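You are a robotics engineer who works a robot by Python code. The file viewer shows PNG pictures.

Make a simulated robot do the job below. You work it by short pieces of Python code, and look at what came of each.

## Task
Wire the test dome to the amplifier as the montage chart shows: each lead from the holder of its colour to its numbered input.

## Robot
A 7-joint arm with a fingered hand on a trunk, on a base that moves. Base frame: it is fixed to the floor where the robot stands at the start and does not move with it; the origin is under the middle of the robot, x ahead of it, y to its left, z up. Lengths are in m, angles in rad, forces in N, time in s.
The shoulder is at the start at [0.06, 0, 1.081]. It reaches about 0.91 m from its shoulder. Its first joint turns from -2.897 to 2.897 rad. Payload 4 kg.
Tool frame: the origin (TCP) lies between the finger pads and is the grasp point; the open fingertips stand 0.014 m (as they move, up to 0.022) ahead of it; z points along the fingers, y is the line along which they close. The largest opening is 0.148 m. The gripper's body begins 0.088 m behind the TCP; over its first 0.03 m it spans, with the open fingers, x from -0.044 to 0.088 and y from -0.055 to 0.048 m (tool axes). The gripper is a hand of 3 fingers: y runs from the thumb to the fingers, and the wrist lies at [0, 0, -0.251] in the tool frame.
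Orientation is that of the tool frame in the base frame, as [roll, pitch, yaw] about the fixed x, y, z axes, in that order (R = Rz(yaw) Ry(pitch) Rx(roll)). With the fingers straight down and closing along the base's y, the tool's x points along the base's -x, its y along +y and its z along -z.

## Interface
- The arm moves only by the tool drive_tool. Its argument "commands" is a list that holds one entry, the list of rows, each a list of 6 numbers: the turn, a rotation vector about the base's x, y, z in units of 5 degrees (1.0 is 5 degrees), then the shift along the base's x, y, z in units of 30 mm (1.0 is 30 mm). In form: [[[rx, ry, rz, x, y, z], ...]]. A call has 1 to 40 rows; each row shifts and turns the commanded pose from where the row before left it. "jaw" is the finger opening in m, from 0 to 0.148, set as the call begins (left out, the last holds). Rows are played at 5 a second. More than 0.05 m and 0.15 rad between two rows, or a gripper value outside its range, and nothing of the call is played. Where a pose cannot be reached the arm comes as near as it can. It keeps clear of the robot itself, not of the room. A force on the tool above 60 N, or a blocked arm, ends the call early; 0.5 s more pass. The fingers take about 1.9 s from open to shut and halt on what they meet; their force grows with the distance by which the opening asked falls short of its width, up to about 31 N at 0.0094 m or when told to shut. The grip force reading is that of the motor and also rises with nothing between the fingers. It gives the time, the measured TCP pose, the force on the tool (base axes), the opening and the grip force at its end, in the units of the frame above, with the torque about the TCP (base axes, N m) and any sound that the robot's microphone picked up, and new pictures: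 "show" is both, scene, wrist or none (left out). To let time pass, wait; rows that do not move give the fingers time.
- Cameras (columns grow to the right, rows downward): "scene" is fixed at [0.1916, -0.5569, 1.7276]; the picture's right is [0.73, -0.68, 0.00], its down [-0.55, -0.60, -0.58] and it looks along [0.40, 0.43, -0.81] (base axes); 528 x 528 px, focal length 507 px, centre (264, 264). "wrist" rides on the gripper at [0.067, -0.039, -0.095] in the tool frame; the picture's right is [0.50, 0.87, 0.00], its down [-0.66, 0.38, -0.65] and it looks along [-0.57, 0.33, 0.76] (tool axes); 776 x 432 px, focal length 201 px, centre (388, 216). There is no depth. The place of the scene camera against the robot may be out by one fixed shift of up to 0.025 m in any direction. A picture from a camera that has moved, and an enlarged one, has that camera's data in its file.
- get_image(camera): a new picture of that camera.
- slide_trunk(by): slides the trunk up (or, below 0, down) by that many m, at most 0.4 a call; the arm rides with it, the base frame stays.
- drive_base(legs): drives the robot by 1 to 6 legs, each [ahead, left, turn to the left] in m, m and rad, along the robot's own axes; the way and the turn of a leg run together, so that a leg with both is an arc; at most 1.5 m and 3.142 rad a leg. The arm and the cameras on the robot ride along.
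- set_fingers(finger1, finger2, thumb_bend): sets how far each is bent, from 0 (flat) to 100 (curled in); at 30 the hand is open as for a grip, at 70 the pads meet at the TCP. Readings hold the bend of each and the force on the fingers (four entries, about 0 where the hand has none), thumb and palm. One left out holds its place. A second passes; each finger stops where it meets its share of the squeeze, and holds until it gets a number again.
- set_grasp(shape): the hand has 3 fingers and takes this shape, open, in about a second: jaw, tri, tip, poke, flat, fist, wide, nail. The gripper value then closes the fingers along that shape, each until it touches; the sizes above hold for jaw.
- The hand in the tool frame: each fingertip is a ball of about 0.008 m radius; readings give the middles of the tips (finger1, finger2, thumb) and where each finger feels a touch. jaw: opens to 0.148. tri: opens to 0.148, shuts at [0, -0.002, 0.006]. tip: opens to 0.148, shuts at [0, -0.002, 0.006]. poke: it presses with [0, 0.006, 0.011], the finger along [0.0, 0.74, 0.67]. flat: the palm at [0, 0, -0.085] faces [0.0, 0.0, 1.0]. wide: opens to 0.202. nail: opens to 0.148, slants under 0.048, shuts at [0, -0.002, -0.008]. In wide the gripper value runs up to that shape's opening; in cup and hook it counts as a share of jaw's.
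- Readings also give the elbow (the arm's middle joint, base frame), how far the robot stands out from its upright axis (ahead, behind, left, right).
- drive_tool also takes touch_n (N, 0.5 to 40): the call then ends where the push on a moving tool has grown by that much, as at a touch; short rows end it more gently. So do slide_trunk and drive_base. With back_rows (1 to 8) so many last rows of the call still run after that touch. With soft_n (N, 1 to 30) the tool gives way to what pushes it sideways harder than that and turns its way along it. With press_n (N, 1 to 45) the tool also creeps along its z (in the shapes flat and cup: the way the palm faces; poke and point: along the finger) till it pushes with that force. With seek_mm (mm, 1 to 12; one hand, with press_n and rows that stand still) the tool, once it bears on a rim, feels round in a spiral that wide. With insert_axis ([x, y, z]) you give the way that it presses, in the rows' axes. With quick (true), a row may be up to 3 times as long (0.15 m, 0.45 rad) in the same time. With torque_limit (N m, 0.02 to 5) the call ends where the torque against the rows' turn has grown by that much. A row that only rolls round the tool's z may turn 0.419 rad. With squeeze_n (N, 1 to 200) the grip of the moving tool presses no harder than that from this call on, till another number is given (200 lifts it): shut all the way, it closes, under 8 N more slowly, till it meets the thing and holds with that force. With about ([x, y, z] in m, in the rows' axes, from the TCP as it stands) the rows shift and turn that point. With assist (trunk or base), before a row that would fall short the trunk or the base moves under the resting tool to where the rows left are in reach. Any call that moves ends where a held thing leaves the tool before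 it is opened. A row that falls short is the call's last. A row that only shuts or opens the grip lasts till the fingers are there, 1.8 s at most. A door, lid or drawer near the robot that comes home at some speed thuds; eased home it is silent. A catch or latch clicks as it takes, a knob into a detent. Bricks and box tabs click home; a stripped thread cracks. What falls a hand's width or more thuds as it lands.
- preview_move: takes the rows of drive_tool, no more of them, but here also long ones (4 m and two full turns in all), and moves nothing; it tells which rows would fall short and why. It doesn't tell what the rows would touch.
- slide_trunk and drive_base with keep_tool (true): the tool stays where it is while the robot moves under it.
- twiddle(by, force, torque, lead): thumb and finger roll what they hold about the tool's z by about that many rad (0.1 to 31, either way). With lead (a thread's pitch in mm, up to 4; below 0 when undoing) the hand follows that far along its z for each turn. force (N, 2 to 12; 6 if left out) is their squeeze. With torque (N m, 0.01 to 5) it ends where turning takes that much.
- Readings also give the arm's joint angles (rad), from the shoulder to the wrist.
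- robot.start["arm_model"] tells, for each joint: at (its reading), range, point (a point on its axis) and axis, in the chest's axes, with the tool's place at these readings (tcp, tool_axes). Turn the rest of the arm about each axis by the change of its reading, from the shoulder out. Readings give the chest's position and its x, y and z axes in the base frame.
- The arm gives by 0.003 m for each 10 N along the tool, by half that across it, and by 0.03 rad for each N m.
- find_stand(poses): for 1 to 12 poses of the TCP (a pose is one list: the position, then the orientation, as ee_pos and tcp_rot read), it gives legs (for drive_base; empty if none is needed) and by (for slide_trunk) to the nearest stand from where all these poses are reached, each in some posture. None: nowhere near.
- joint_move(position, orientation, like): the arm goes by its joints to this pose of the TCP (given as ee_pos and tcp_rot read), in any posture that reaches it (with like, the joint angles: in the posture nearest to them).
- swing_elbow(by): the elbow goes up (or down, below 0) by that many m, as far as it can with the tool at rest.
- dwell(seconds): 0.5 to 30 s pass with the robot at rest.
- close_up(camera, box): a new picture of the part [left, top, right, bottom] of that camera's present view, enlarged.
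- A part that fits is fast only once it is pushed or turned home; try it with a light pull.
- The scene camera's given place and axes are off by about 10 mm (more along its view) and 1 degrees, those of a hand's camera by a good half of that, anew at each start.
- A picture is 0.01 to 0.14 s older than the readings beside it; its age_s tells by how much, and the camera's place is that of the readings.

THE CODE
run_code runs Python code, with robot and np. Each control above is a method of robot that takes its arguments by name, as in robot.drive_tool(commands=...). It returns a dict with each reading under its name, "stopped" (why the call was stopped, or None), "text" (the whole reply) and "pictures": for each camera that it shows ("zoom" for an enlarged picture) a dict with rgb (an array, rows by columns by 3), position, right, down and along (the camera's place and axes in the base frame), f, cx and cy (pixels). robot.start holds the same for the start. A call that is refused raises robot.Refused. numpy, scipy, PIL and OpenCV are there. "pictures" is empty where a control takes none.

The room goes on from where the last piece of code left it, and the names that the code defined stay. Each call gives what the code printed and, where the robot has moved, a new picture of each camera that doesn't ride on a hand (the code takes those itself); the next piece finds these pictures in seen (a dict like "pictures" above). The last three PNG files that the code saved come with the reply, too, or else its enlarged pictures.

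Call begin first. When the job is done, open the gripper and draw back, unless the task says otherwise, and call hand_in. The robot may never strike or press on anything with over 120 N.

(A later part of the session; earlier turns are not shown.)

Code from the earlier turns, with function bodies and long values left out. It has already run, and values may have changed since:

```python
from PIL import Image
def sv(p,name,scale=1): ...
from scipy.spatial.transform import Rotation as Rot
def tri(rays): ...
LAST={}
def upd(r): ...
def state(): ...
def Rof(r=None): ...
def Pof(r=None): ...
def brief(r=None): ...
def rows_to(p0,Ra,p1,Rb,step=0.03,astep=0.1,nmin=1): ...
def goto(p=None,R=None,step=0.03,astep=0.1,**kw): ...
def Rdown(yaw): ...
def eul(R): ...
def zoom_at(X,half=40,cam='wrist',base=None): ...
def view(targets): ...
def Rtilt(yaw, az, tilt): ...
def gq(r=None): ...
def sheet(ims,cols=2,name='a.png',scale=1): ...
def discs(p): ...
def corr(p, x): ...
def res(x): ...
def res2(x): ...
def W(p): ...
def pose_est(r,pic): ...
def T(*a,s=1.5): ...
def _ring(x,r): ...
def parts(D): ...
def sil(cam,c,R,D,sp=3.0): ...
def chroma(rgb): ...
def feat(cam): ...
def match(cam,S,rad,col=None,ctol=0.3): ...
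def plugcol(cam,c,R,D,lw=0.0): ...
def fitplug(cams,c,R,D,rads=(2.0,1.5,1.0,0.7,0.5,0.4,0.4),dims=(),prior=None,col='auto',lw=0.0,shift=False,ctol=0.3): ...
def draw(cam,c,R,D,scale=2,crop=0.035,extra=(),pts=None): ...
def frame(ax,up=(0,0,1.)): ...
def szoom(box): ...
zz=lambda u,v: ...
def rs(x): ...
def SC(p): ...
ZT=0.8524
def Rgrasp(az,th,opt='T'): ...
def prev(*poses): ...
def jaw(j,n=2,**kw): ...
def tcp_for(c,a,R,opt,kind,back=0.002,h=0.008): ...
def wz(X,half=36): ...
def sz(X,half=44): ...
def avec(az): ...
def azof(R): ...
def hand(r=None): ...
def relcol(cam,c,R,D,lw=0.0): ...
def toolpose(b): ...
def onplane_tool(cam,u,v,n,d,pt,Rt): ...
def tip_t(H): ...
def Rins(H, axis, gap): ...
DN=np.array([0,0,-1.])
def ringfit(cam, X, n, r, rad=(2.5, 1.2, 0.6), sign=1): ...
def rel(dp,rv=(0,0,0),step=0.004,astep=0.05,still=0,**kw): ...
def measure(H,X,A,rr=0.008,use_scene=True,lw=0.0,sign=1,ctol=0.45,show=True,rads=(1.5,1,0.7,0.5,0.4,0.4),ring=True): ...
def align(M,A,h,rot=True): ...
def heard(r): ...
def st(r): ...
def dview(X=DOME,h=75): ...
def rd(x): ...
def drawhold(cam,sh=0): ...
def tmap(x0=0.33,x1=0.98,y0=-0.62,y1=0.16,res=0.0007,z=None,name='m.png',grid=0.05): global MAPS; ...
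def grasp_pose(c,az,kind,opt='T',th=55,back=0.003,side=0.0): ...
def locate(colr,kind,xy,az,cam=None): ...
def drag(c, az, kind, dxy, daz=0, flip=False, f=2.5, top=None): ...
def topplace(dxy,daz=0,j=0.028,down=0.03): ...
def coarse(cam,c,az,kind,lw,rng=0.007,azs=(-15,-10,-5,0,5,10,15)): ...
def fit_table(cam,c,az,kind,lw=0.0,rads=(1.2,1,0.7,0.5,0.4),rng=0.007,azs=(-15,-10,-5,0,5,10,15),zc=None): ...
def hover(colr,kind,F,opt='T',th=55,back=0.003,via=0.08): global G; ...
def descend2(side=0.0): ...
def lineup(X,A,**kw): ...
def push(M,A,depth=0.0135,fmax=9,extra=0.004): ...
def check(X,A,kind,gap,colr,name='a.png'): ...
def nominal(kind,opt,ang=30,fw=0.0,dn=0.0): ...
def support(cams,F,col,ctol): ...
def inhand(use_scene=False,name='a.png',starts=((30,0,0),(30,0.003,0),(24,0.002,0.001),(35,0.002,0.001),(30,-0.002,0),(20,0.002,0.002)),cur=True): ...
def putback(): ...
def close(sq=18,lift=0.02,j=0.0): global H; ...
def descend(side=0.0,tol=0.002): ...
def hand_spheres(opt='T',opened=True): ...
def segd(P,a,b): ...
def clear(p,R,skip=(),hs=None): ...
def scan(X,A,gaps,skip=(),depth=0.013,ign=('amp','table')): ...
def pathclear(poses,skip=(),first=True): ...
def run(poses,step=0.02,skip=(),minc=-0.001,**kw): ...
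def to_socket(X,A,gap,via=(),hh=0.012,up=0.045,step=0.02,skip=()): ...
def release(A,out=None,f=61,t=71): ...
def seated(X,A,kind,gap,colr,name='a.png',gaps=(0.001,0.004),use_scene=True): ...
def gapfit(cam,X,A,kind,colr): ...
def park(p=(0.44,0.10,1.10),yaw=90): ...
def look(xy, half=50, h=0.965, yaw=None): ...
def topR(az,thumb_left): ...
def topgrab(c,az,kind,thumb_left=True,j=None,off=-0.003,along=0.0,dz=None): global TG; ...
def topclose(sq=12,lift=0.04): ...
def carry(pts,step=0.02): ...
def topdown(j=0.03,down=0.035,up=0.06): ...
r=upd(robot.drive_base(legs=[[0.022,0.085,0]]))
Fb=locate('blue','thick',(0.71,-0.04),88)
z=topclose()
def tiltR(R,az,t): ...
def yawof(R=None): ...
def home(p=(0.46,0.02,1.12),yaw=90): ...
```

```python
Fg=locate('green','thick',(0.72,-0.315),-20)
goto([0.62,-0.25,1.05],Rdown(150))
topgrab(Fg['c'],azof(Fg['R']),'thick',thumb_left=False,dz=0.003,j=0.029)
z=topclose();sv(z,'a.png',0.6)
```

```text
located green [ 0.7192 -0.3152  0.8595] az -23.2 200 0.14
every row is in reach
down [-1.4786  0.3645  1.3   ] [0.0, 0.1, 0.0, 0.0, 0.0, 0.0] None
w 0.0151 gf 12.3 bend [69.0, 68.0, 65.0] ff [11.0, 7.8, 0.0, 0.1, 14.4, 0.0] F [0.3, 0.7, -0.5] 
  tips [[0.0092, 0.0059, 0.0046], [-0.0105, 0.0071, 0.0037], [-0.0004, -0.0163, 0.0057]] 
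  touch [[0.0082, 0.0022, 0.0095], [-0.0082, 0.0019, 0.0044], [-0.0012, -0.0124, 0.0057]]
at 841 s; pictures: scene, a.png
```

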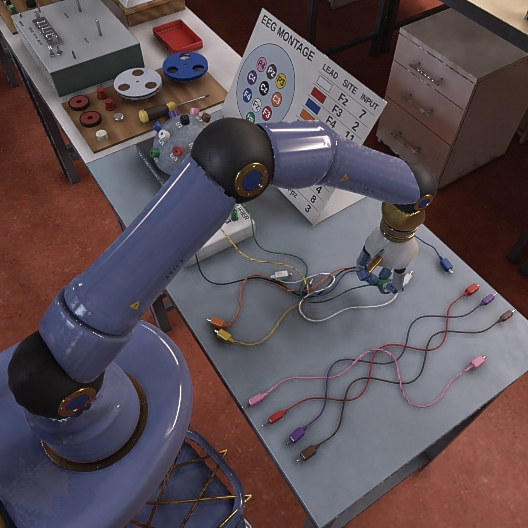

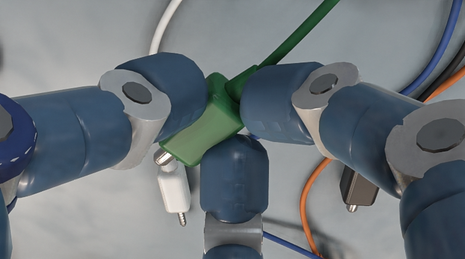

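```python
carry([(0.64,-0.34,0.95,-70),(0.53,-0.30,0.96,-130),(0.455,-0.20,0.94,-178),(0.49,-0.195,0.895,-178)])
topdown(j=0.03,up=0.06);home()
tmap(x0=0.40,x1=0.95,y0=-0.47,y1=0.03,res=0.00055)
```

```text
every row is in reach
path [('table', 28, 3), ('amp', 153, 3), ('p_3', 155, 3), ('p_9', 160, 3)]
placed at [0.4904, -0.196, 0.8685] True [11.6, 8.8, 0.1, 0.0, 15.4, 0.1]
t=863 pos [0.4605, 0.0202, 1.12] rot [-3.141, 0.002, 1.569] F [0.4, -0.5, 0.3] M [-0.01, -0.01, -0.01] q [-0.962, 0.03, -0.34, 1.951, 0.009, 1.164, 0.632] stopped: None
at 863 s; pictures: scene, m.png
```

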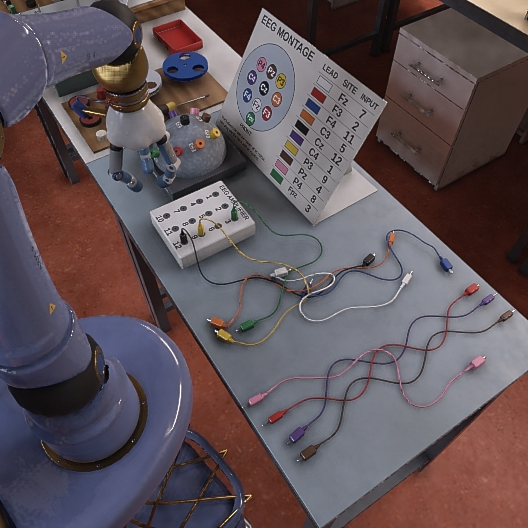

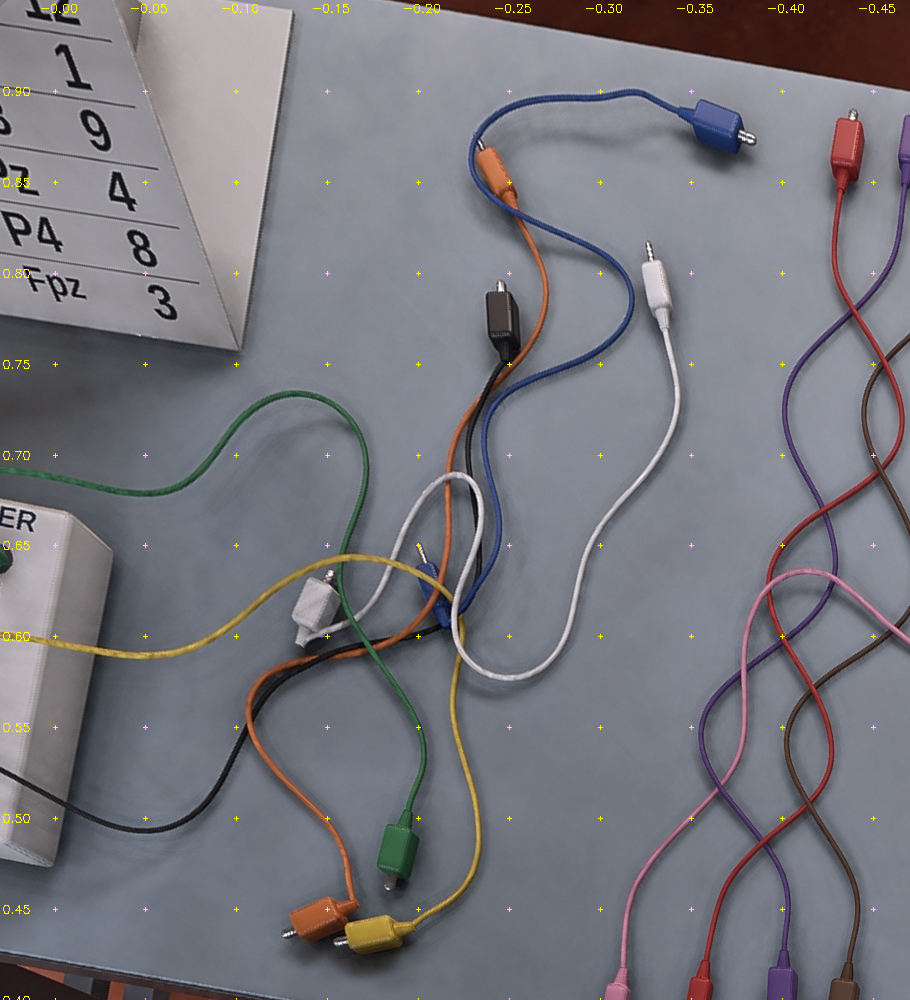

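```python
Fw=locate('white','slim',(0.791,-0.331),12)
goto([0.62,-0.25,1.05],Rdown(170))
topgrab(Fw['c'],azof(Fw['R']),'slim',thumb_left=False,dz=0.001)
z=topclose();sv(z,'a.png',0.6)
if LAST['grip_width']>0.009:
    run([([0.77,-0.33,1.05],tiltR(topR(0,False),0,20)),([0.78,-0.33,1.20],tiltR(topR(-10,False),0,45)),([0.80,-0.33,1.27],tiltR(topR(-20,False),0,55))])
    hand();sheet([sz(np.array([0.64,-0.2,0.87]),60)],1,'b.png',1.3)
```

```text
located white [ 0.7916 -0.3312  0.8579] az 10.9 171 0.15
every row is in reach
down [-1.1428  0.6704  0.    ] [0.1, 0.1, 0.0, 0.1, 0.1, 0.0] None
w 0.0138 gf 12.0 bend [69.0, 71.0, 65.0] ff [9.2, 7.3, 0.1, 0.0, 11.8, 0.1] F [0.0, 0.9, -0.8] 
  tips [[0.0068, 0.0079, 0.0055], [-0.0062, 0.0059, 0.003], [0.0004, -0.016, 0.0063]] 
  touch [[0.0055, 0.0028, 0.0048], [-0.0041, 0.002, 0.0061], [-0.0008, -0.011, 0.0047]]
every row is in reach
path [('table', 55, 0), ('chart', 177, 0), ('amp', 298, 0), ('p_3', 323, 0)]
w 0.0133 gf 12.0 bend [70.0, 71.0, 65.0] ff [9.5, 8.2, 0.0, 0.1, 12.3, 0.0] F [0.2, -0.4, -0.8] 
  tips [[0.0068, 0.0071, 0.005], [-0.0049, 0.0064, 0.0036], [0.0004, -0.016, 0.0063]] 
  touch [[0.0053, 0.0033, 0.0055], [-0.003, 0.0024, 0.0057], [-0.002, -0.0114, 0.0058]]
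at 884 s; pictures: scene, a.png, b.png
```

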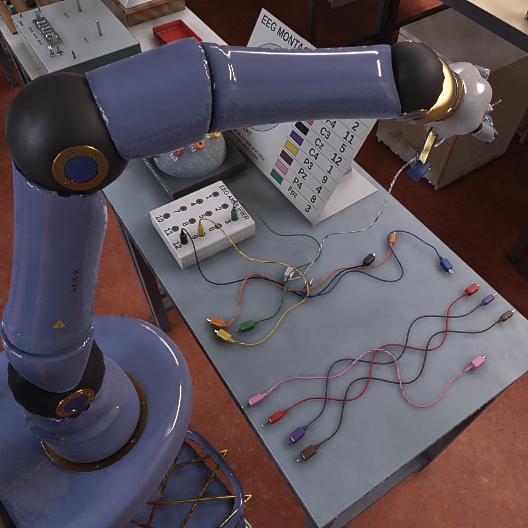

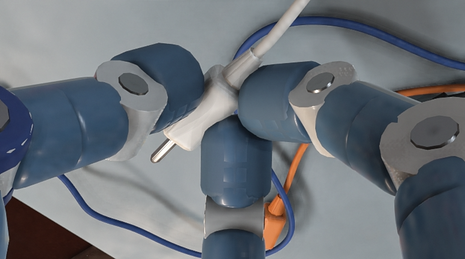

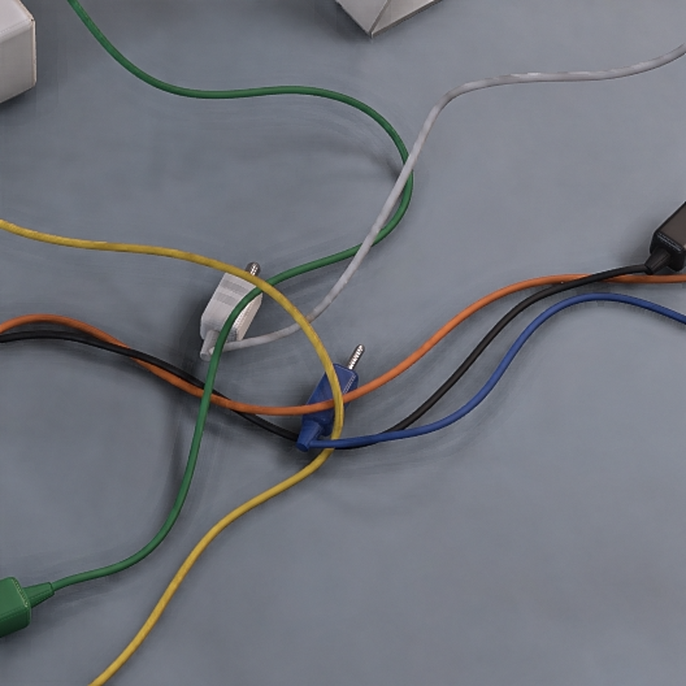

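```python
ims=[]
for p in ([0.82,-0.35,1.29],[0.84,-0.37,1.31],[0.85,-0.39,1.33]):
    run([(p,tiltR(topR(-20,False),-15,70))],step=0.008);ims.append(sz(np.array([0.64,-0.2,0.87]),60))
sheet(ims,3,'b.png');hand()
```

```text
every row is in reach
path [('chart', 255, 0), ('table', 380, 0), ('p_3', 451, 0), ('amp', 460, 0)]
every row is in reach
path [('chart', 269, 0), ('table', 383, 0), ('p_3', 464, 0), ('amp', 471, 0)]
every row is in reach
path [('chart', 286, 0), ('table', 401, 0), ('p_3', 492, 0), ('amp', 499, 0)]
w 0.0124 gf 8.3 bend [69.0, 71.0, 66.0] ff [6.9, 6.0, 0.1, 0.0, 10.3, 0.0] F [0.1, 0.6, 0.1] 
  tips [[0.0068, 0.0071, 0.005], [-0.0065, 0.0049, 0.0038], [-0.0001, -0.0172, 0.007]] 
  touch [[0.0052, 0.0025, 0.0048], [-0.0043, 0.0013, 0.0064], [-0.0006, -0.0125, 0.006]]
at 890 s; pictures: scene, b.png
```

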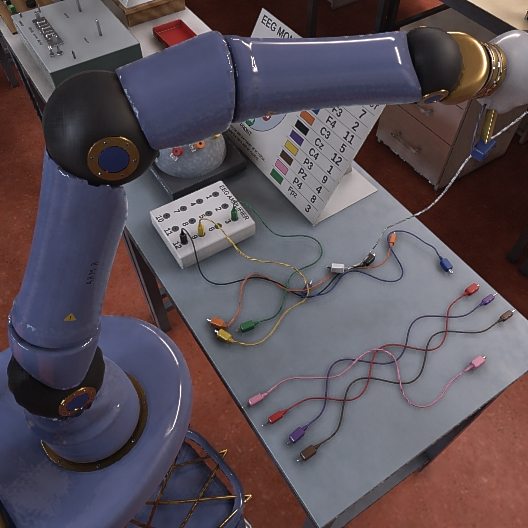

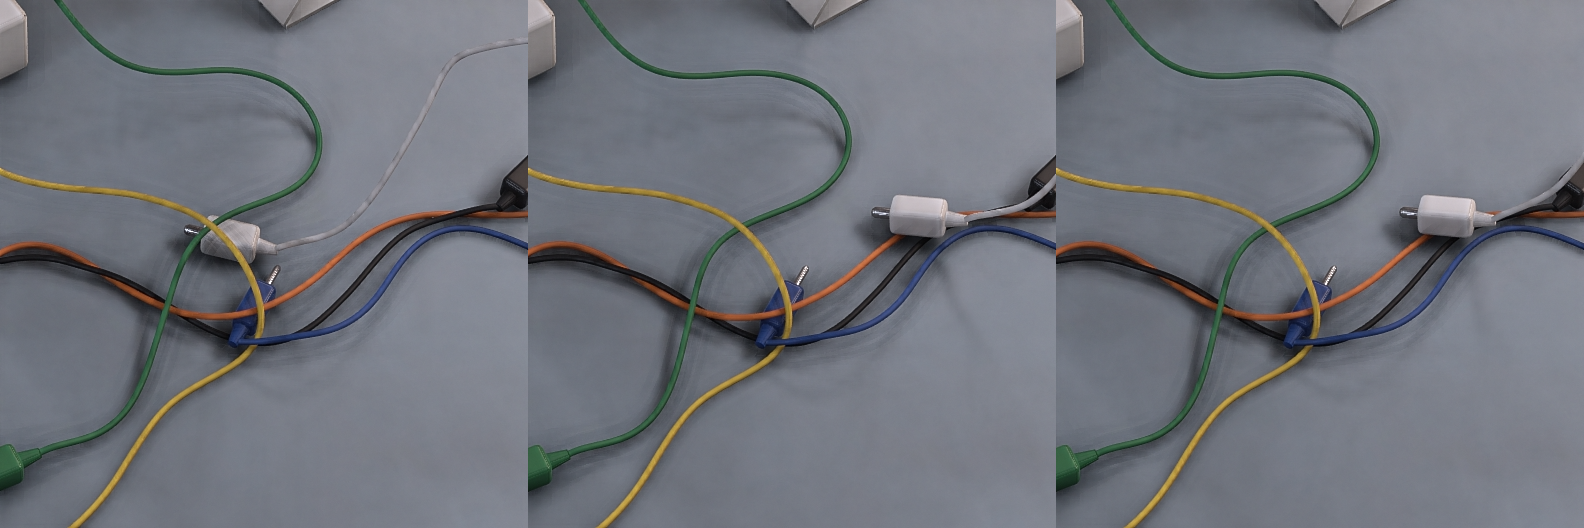

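```python
run([([0.74,-0.30,1.42],tiltR(topR(-10,False),-5,60))],step=0.012)
im=[sz(np.array([0.66,-0.26,0.92]),110)]
run([([0.49,-0.29,1.42],tiltR(topR(0,False),0,30))],step=0.01);upd(robot.dwell(seconds=1.5))
im.append(sz(np.array([0.52,-0.28,0.92]),110))
sheet(im,2,'b.png');hand()
```

```text
every row is in reach
path [('chart', 311, 0), ('table', 431, 0), ('p_3', 520, 0), ('amp', 527, 0)]
every row is in reach
path [('chart', 380, 0), ('p_3', 533, 0), ('table', 539, 0), ('p_9', 543, 0)]
w 0.0127 gf 8.0 bend [69.0, 71.0, 66.0] ff [6.5, 6.7, 0.0, 0.0, 10.2, 0.1] F [-0.2, 0.3, -0.6] 
  tips [[0.0078, 0.0071, 0.0051], [-0.0055, 0.0068, 0.0027], [0.0006, -0.0171, 0.0059]] 
  touch [[0.006, 0.0027, 0.0051], [-0.0038, 0.0023, 0.006], [-0.0008, -0.0107, 0.0061]]
at 905 s; pictures: scene, b.png
```

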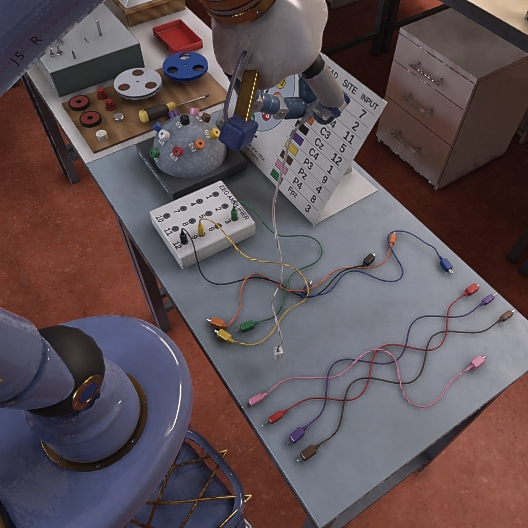

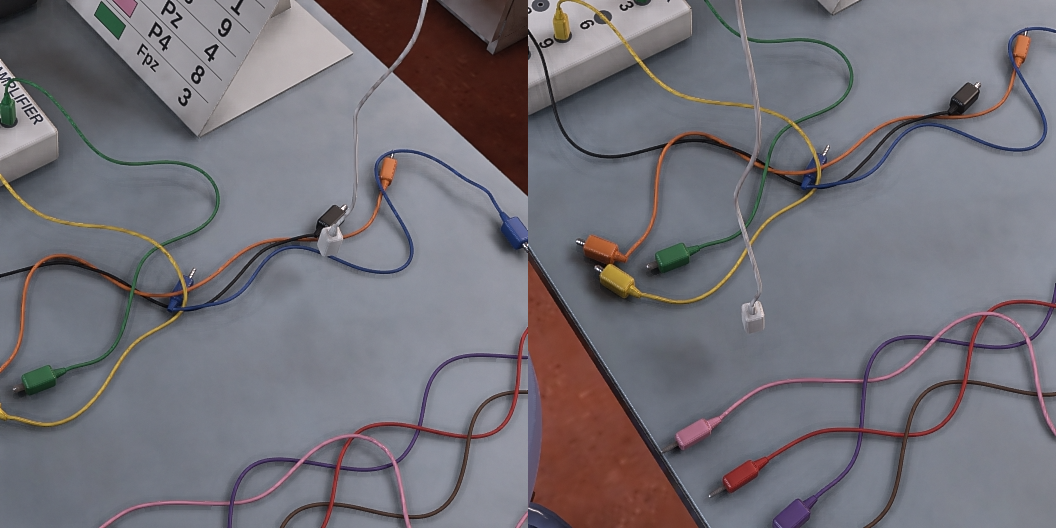

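```python
run([([0.47,-0.28,1.365],tiltR(topR(0,False),0,30)),([0.53,-0.285,1.33],tiltR(topR(0,False),0,30)),([0.68,-0.31,1.21],tiltR(topR(0,False),0,30)),([0.80,-0.35,1.04],tiltR(topR(-10,False),0,25)),([0.83,-0.365,0.95],tiltR(topR(-10,False),0,20)),([0.80,-0.365,0.895],tiltR(topR(-10,False),0,0))],step=0.012)
topdown(j=0.027,up=0.06);home()
tmap(x0=0.36,x1=0.95,y0=-0.56,y1=0.03,res=0.0006)
```

```text
every row is in reach
path [('table', 28, 5), ('chart', 212, 5), ('amp', 324, 5), ('p_3', 351, 5)]
placed at [0.8009, -0.3662, 0.8677] True [8.0, 9.8, 0.1, 0.0, 11.8, 0.1]
t=937 pos [0.46, 0.0208, 1.1204] rot [3.14, 0.003, 1.569] F [-0.4, -0.8, 0.0] M [0.0, -0.02, -0.01] q [-0.752, 0.026, -0.124, 1.95, 0.0, 1.166, 0.642] stopped: None
at 937 s; pictures: scene, m.png
```

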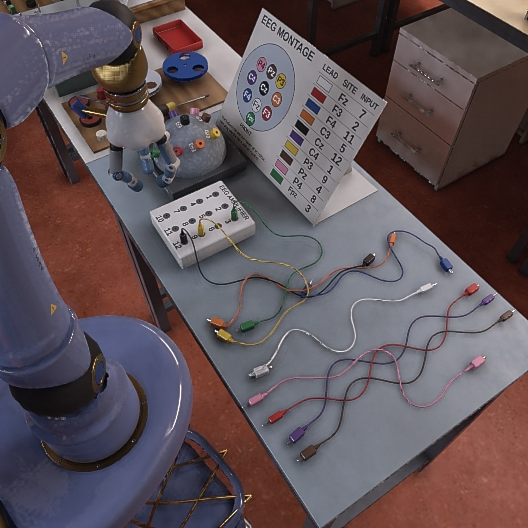

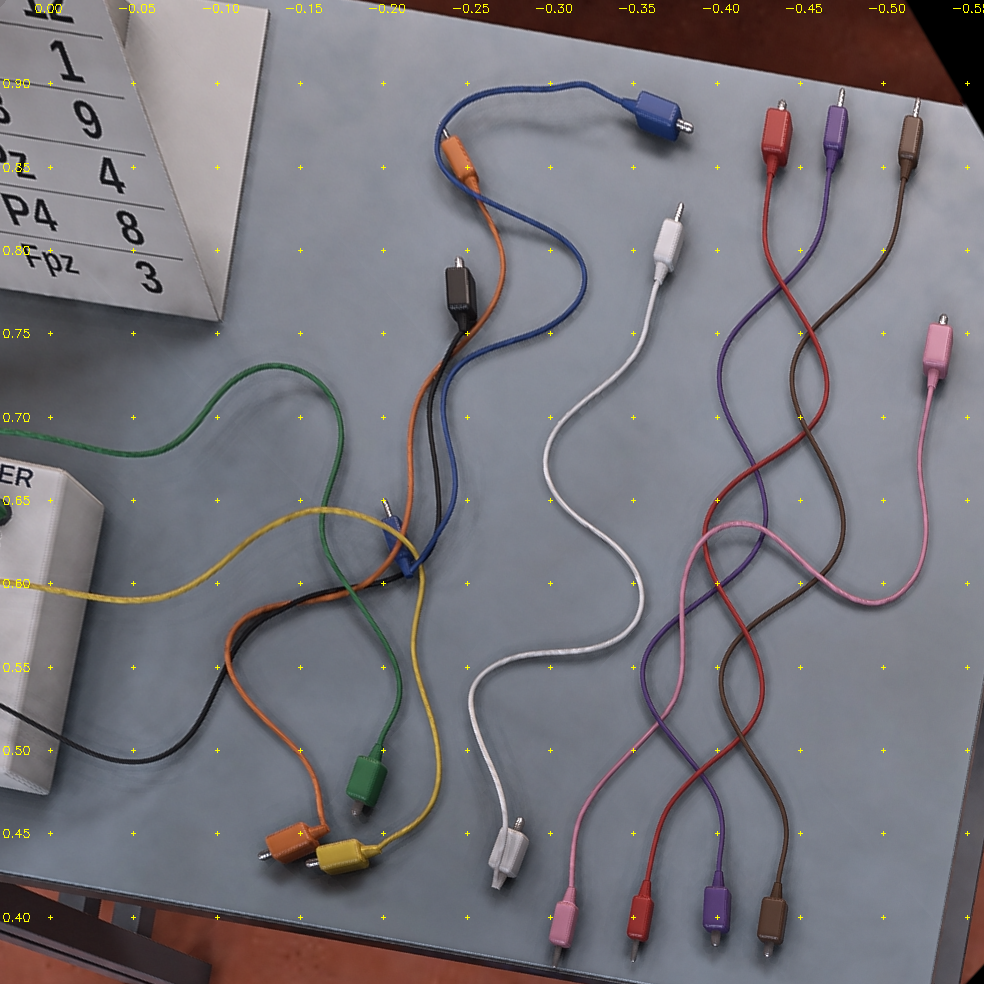

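```python
Fb=locate('blue','thick',(0.88,-0.365),-108)
az=azof(Fb['R']);c=Fb['c']
for l in (True,False):
    R=tiltR(topR(az,l),az+90,22);print(l,prev(([0.65,-0.3,1.05],R),([c[0],c[1],0.93],R),([c[0],c[1],0.868],R)).split('\n')[0])
for o in ('T',):
    pg,Rg=grasp_pose(c,az,'thick',o);print(o,prev(([0.65,-0.3,1.05],Rg),(pg+[0,0,0.1],Rg),(pg,Rg)).split('\n')[0])
print(robot.find_stand(poses=[[float(c[0]),float(c[1]),0.868]+eul(topR(az,False))])['text'])
sheet([Fb['im']],1,'a.png',0.7)
```

```text
located blue [ 0.8796 -0.3652  0.8595] az -110.6 197 0.13
True every row is in reach
False every row is in reach
T would fall short: row 3, 4 (row 3: the arm is stretched; short by 0.13 m and 0.0 rad; no clear posture reaches the last pose from here; it does with the base 0.2 m ahead and 0.0 to the left; with assist the robot looks for a place from which the rows are in reach)
legs: [[0.3, 0.0, 0.0]]
by: -0.3
at 937 s; pictures: scene, a.png
```

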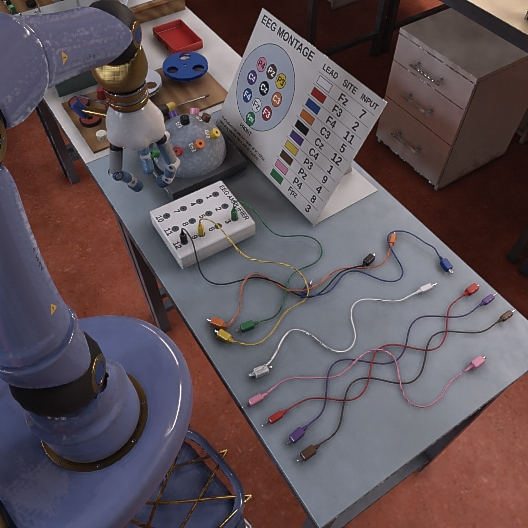

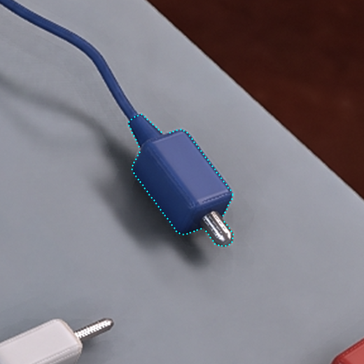

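```python
def leangrab(c,az,kind,left,laz,lean,j=None):
    global TG
    R=tiltR(topR(az,left),laz,lean);j=j or {'slim':0.025,'thick':0.029}[kind];TG=dict(az=az,left=left,kind=kind)
    p=np.array([c[0],c[1],ZT+0.011])-R@np.array([0,-0.003,0.006])
    txt=prev((p+[0,0,0.08],R),(p,R));print(txt.split('\n')[0])
    if not txt.startswith('every'): raise Exception('reach')
    goto(p+[0,0,0.08],R,jaw=j);jaw(j,2);goto(p+[0,0,0.022],R,step=0.012)
    e=p+[0,0,0.022]-Pof();rel([e[0]*0.6,e[1]*0.6,-0.006+e[2]*0.6])
    r=rel([0,0,-0.022],step=0.0015,touch_n=2.5);print('down',(Pof()-p)*1e3,r['finger forces'],r.get('touch'))
goto([0.62,-0.28,1.05],Rdown(0));goto([0.70,-0.30,1.05],tiltR(topR(az,True),az+90,17))
leangrab(c,az,'thick',True,az+90,17)
z=topclose(sq=14);sv(z,'a.png',0.7);brief()
```

```text
every row is in reach
down [0.748  0.5238 0.2393] [0.8, 1.1, 0.0, 0.1, 0.1, 0.1] [[0.0151, 0.0138, 0.0145], [-0.0167, 0.0156, 0.015], None]
w 0.0162 gf 9.8 bend [72.0, 71.0, 66.0] ff [5.7, 0.1, 0.0, 0.0, 5.0, 0.0] F [-0.1, -1.4, -0.1] 
  tips [[0.0045, 0.0043, 0.0009], [-0.0083, 0.005, 0.0032], [-0.0002, -0.0133, 0.0044]] 
  touch [[0.0019, 0.0017, 0.0051], None, [0.0039, -0.015, 0.0145]]
t=958 pos [0.8752, -0.3637, 0.9096] rot [-2.843, -0.001, -1.936] F [-0.1, -1.4, -0.1] M [-0.01, -0.01, 0.02] q [-0.016, 1.347, -0.939, 0.635, 0.962, 1.108, 3.014] stopped: None
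at 958 s; pictures: scene, a.png
```

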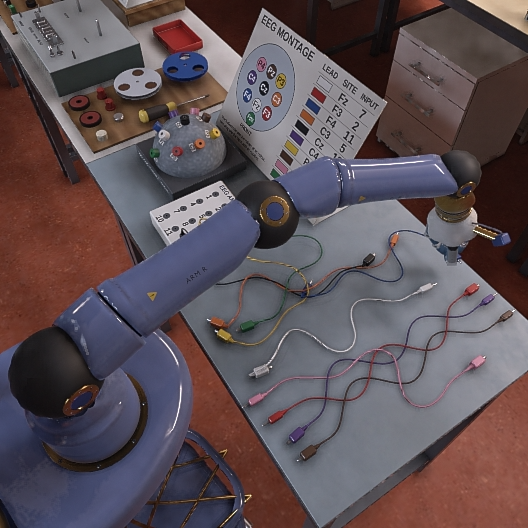

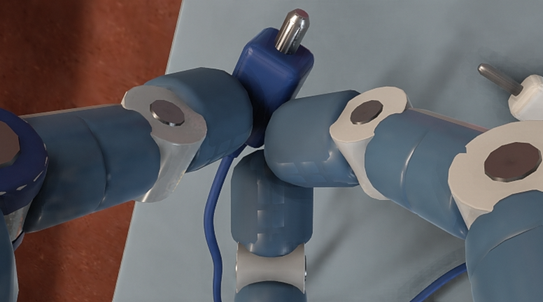

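```python
run([([0.86,-0.345,0.895],tiltR(topR(-60,True),-20,17)),([0.845,-0.325,0.89],tiltR(topR(-15,True),-15,15))],step=0.01)
topdown(j=0.03,up=0.06);home()
tmap(x0=0.58,x1=0.95,y0=-0.45,y1=-0.15,res=0.0005)
```

```text
every row is in reach
path [('table', 19, 1), ('chart', 162, 1), ('amp', 309, 1), ('p_3', 332, 1)]
placed at [0.8463, -0.3256, 0.8775] True [6.3, 0.1, 0.1, 0.0, 7.2, 0.0]
t=976 pos [0.4604, 0.02, 1.1196] rot [3.139, 0.001, 1.569] F [0.4, 0.2, 0.4] M [0.02, -0.01, -0.02] q [-0.822, 0.028, -0.195, 1.957, 0.002, 1.157, 0.639] stopped: None
at 976 s; pictures: scene, m.png
```

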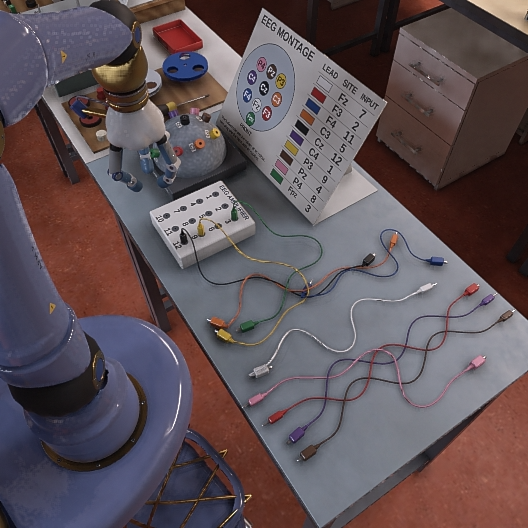

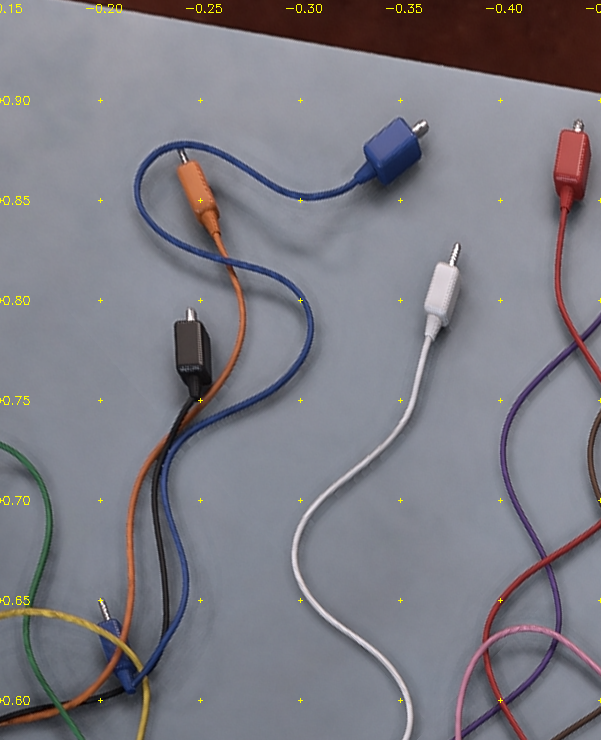

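```python
Fb=locate('blue','thick',(0.875,-0.347),-55)
pg,Rg=grasp_pose(Fb['c'],azof(Fb['R']),'thick','T',55,0.004)
print(prev(([0.66,-0.25,1.08],Rdown(180)),(pg+[-0.02,0.02,0.1],Rg),(pg,Rg)).split('\n')[0]);pathclear([([0.66,-0.25,1.08],Rdown(180)),(pg+[-0.02,0.02,0.1],Rg),(pg,Rg)])
goto([0.66,-0.25,1.08],Rdown(180))
hover('blue','thick',Fb,back=0.004);sv({'rgb':np.asarray(Image.open('a.png'))},'b.png')
descend();close(sq=20,lift=0.015,j=0.005);F=inhand()
upd(robot.dwell(seconds=8));hand();F=inhand(starts=())
upd(robot.dwell(seconds=8));hand();F=inhand(starts=())
```

```text
located blue [ 0.8735 -0.3464  0.8595] az -51.4 212 0.12
every row is in reach
path [('table', -1, 2), ('chart', 73, 2), ('p_12', 163, 0), ('p_9', 166, 0)]
every row is in reach
t=984 pos [0.8543, -0.322, 0.892] rot [-2.182, 0.0, -2.464] F [0.7, -0.9, 0.4] M [0.01, -0.03, 0.0] q [-0.499, 1.262, -0.789, 1.344, -0.518, 0.311, -1.414] stopped: None
wrist [ 0.8771 -0.3474  0.8597] az -52.5 136 0.11 diff [ 3.5124 -1.0054  0.1538] cam-ee [ 0.6685 -1.1616  1.2332]
touch dz -3.1 xy [-0.1309  1.0656] [1.2, 1.7, 0.0, 0.0, 0.0, 0.0] [-0.4, -0.2, 2.6] [[0.0221, 0.0173, 0.0111], [-0.0216, 0.0173, 0.0122], None]
w 0.0171 gf 20.6 bend [69.0, 69.0, 67.0] ff [16.1, 16.6, 0.0, 0.0, 8.1, 0.0] F [0.3, -0.1, 0.7] 
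  tips [[0.0126, 0.003, 0.0043], [-0.0113, 0.0035, 0.0036], [-0.0002, -0.008, 0.0009]] 
  touch [[0.0068, 0.0032, 0.0042], [-0.0075, 0.0037, 0.0033], [0.0, -0.0043, 0.0043]]
w 0.0168 gf 20.2 bend [68.0, 68.0, 67.0] ff [17.4, 17.8, 0.0, 0.0, 7.4, 0.1] F [-0.3, -0.6, -0.1] 
  tips [[0.0122, 0.004, 0.0041], [-0.0113, 0.0035, 0.0036], [-0.0002, -0.008, 0.0009]] 
  touch [[0.0071, 0.0034, 0.0041], [-0.008, 0.0043, 0.0036], [0.0011, -0.0033, 0.0055]]
inhand [-0.9972  3.8128  8.311 ] [ 0.0067 -0.6222  0.7828] fw 4.1 dn 8.2 ang 38.5 support 94 rms 0.08
w 0.0157 gf 19.7 bend [68.0, 68.0, 67.0] ff [21.2, 21.1, 0.0, 0.1, 4.9, 0.0] F [0.9, 0.2, -0.2] 
  tips [[0.0122, 0.004, 0.0041], [-0.0113, 0.0035, 0.0036], [0.0003, -0.0078, 0.0028]] 
  touch [[0.0068, 0.0041, 0.0034], [-0.0076, 0.0036, 0.0032], [0.0004, -0.0033, 0.0048]]
inhand [-0.4286  3.7697  7.2603] [-0.0013 -0.5855  0.8106] fw 3.7 dn 7.3 ang 35.8 support 96 rms 0.08
w 0.0158 gf 20.4 bend [68.0, 68.0, 67.0] ff [21.4, 21.3, 0.1, 0.0, 3.7, 0.1] F [-0.2, -0.3, 0.9] 
  tips [[0.0122, 0.004, 0.0041], [-0.0123, 0.0049, 0.0035], [0.0003, -0.0078, 0.0028]] 
  touch [[0.0066, 0.0034, 0.0044], [-0.008, 0.0049, 0.003], [0.0002, -0.0025, 0.006]]
inhand [-0.2298  3.6798  6.9951] [-0.0099 -0.5834  0.8122] fw 3.5 dn 7.1 ang 35.7 support 98 rms 0.08
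at 1006 s; pictures: scene, b.png, a.png
```

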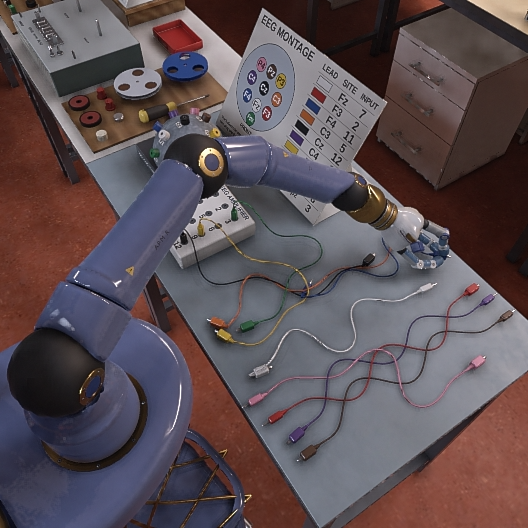

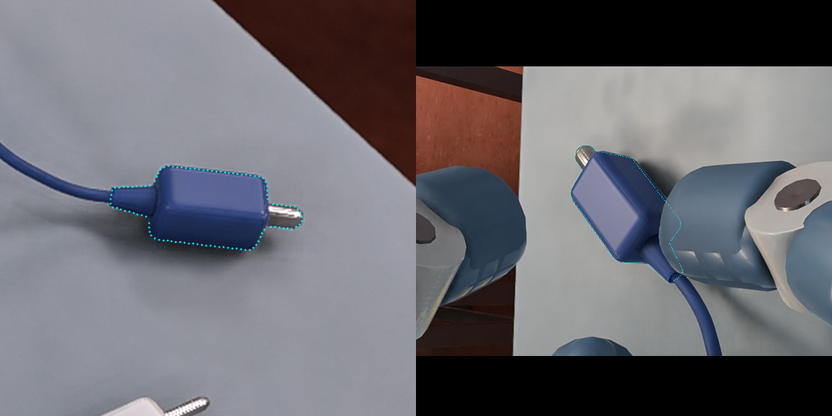

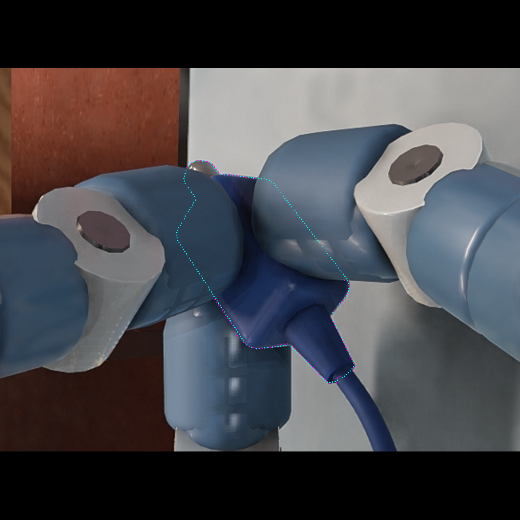

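```python
run([([0.84,-0.36,0.98],Rgrasp(-52,60)),([0.74,-0.35,1.12],Rgrasp(-55,75)),([0.60,-0.31,1.26],Rgrasp(-60,85)),([0.53,-0.26,1.29],Rgrasp(-60,85))])
ims=[sz(np.array([0.62,-0.21,0.88]),60)]
for dz in (0.03,0.03):
    rel([0,0,dz],step=0.004);ims.append(sz(np.array([0.62,-0.21,0.88]),60))
sheet(ims,3,'b.png');hand()
```

```text
every row is in reach
path [('table', 22, 0), ('chart', 77, 0), ('amp', 183, 0), ('p_3', 193, 0)]
w 0.0158 gf 19.8 bend [68.0, 68.0, 67.0] ff [21.1, 21.2, 0.0, 0.1, 2.8, 0.0] F [0.1, 0.9, 0.0] 
  tips [[0.0122, 0.004, 0.0041], [-0.0123, 0.0049, 0.0035], [-0.0002, -0.0083, 0.0024]] 
  touch [[0.0074, 0.0032, 0.0041], [-0.0077, 0.0053, 0.0044], [-0.0001, -0.0031, 0.0059]]
at 1022 s; pictures: scene, b.png
```

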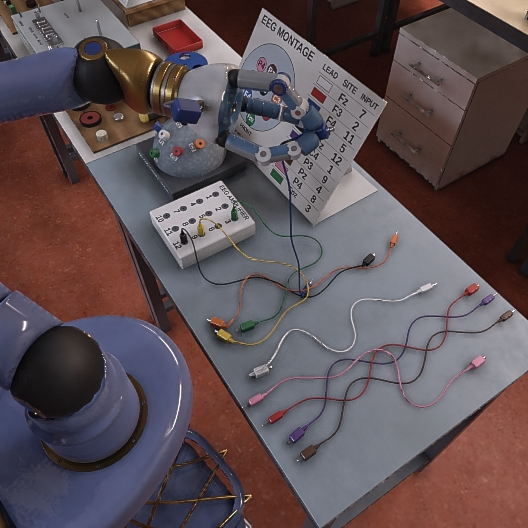

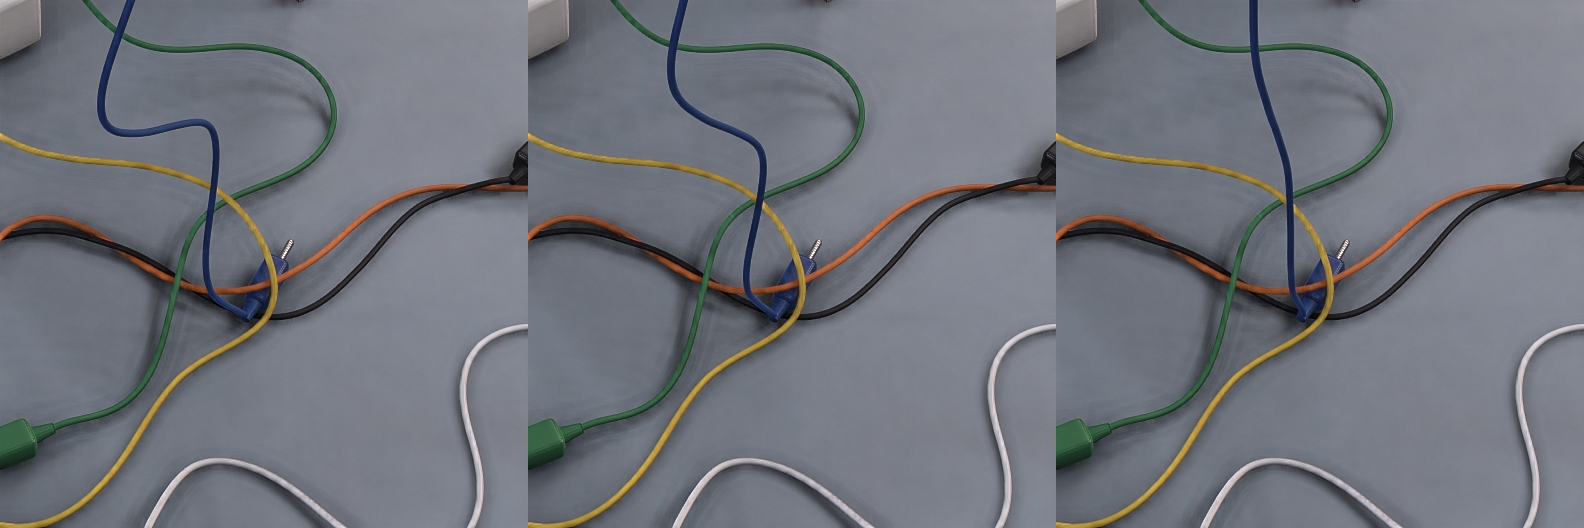

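```python
ims=[]
for d in ([-0.03,-0.02,0.012],[-0.015,-0.01,0.02],[0,0,0.03]):
    rel(d,step=0.004);ims.append(sz(np.array([0.61,-0.22,0.88]),60))
sheet(ims,3,'b.png');brief()
```

```text
t=1029 pos [0.485, -0.2909, 1.4124] rot [-1.664, -0.002, -2.617] F [0.4, -0.1, -0.2] M [-0.04, 0.0, -0.05] q [-1.901, 1.07, -2.421, 2.154, -0.225, 0.571, -2.313] stopped: None
at 1031 s; pictures: scene, b.png
```

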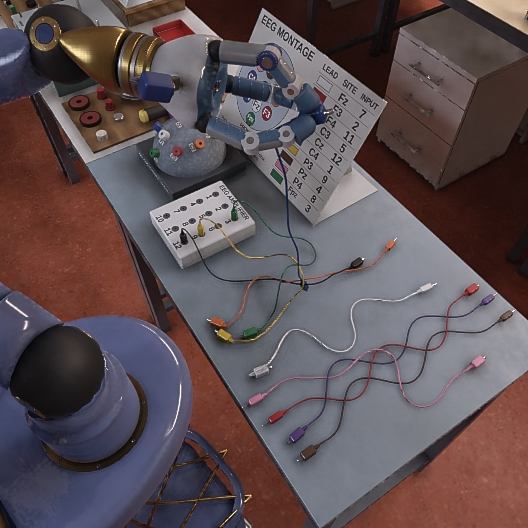

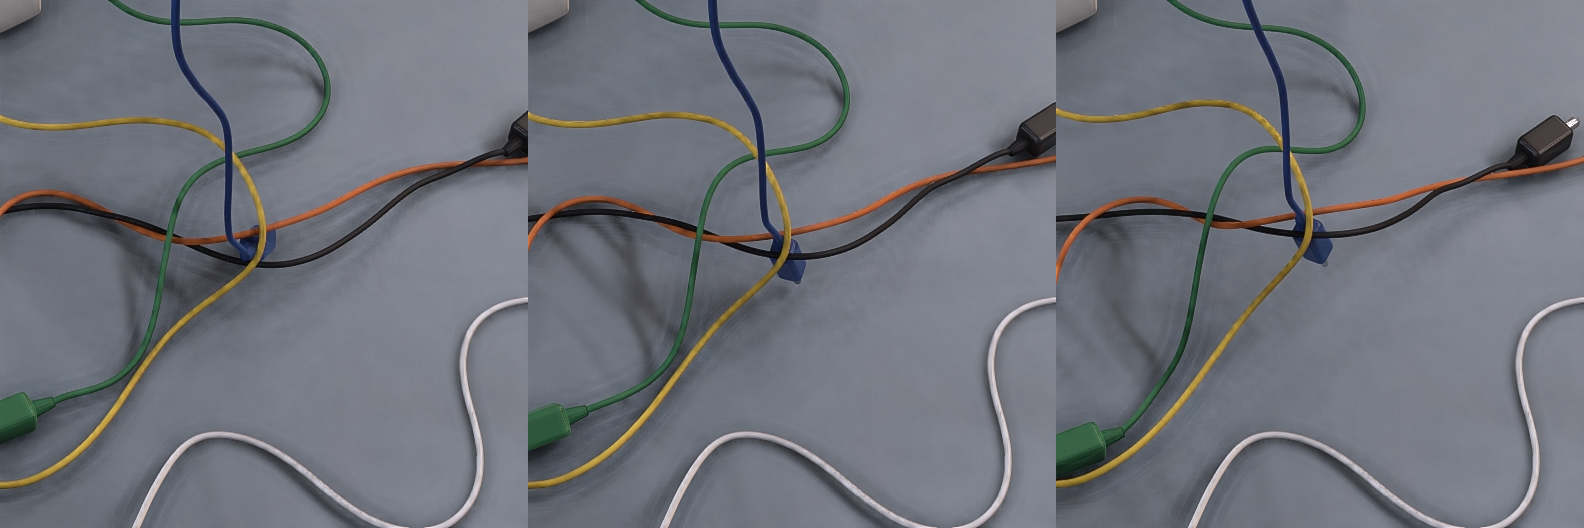

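```python
print(state() if callable(state) else None)
import inspect
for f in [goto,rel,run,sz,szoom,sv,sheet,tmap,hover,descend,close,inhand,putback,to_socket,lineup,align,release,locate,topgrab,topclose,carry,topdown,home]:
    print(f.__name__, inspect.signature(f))
p=robot.get_image(camera='scene')['pictures']['scene']
sv(p,'a.png',2)
z=sz(np.array([0.59,-0.23,0.92]),60)
print(type(z))
```

```text
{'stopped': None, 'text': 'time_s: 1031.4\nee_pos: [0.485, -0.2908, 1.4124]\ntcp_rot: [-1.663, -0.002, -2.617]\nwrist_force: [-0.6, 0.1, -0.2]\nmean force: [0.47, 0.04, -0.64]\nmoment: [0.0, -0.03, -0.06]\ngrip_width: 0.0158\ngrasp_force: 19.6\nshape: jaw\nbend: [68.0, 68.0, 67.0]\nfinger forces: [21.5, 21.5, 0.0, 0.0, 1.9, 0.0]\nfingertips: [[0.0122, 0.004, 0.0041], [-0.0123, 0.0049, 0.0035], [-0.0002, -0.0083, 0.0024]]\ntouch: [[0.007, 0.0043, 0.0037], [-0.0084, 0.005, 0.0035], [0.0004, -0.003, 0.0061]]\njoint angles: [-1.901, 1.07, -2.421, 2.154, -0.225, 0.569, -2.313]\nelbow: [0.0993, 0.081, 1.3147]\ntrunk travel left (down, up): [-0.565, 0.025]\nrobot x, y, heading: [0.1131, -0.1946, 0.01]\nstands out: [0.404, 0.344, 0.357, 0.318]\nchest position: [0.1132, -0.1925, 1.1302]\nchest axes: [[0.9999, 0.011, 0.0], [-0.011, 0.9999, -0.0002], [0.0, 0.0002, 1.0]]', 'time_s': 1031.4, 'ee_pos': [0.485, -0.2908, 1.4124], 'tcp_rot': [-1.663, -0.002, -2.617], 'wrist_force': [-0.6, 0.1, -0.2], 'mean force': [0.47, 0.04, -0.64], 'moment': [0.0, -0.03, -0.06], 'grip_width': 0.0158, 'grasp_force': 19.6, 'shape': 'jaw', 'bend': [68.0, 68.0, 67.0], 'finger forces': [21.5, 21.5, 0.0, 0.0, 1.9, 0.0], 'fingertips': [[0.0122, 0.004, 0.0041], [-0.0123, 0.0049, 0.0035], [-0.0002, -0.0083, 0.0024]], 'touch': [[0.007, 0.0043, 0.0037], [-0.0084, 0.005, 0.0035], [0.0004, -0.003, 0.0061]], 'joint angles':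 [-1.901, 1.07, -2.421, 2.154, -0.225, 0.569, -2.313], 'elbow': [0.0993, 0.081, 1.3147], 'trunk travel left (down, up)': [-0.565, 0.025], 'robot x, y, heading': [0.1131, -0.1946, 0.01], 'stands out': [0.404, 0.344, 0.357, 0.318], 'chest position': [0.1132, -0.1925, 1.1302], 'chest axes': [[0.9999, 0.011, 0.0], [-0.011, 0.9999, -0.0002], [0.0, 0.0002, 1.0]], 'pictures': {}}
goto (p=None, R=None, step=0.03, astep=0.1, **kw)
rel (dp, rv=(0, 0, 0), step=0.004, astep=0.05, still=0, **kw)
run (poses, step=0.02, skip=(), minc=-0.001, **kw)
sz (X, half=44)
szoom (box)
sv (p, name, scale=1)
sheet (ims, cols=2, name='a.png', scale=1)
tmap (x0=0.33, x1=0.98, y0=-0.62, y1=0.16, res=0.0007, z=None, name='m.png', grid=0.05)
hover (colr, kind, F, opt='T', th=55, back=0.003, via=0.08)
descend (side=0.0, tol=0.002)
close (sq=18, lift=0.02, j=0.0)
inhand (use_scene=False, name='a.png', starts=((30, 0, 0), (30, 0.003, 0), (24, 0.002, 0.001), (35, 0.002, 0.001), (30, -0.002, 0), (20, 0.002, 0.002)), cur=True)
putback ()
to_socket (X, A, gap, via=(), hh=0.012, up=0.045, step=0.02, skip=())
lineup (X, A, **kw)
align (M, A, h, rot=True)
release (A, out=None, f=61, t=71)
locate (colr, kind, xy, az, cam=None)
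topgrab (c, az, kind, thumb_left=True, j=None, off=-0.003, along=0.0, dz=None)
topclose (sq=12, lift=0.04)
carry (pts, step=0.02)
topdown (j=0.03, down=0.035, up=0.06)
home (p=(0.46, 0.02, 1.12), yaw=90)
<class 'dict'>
at 1031 s; pictures: scene, a.png
```

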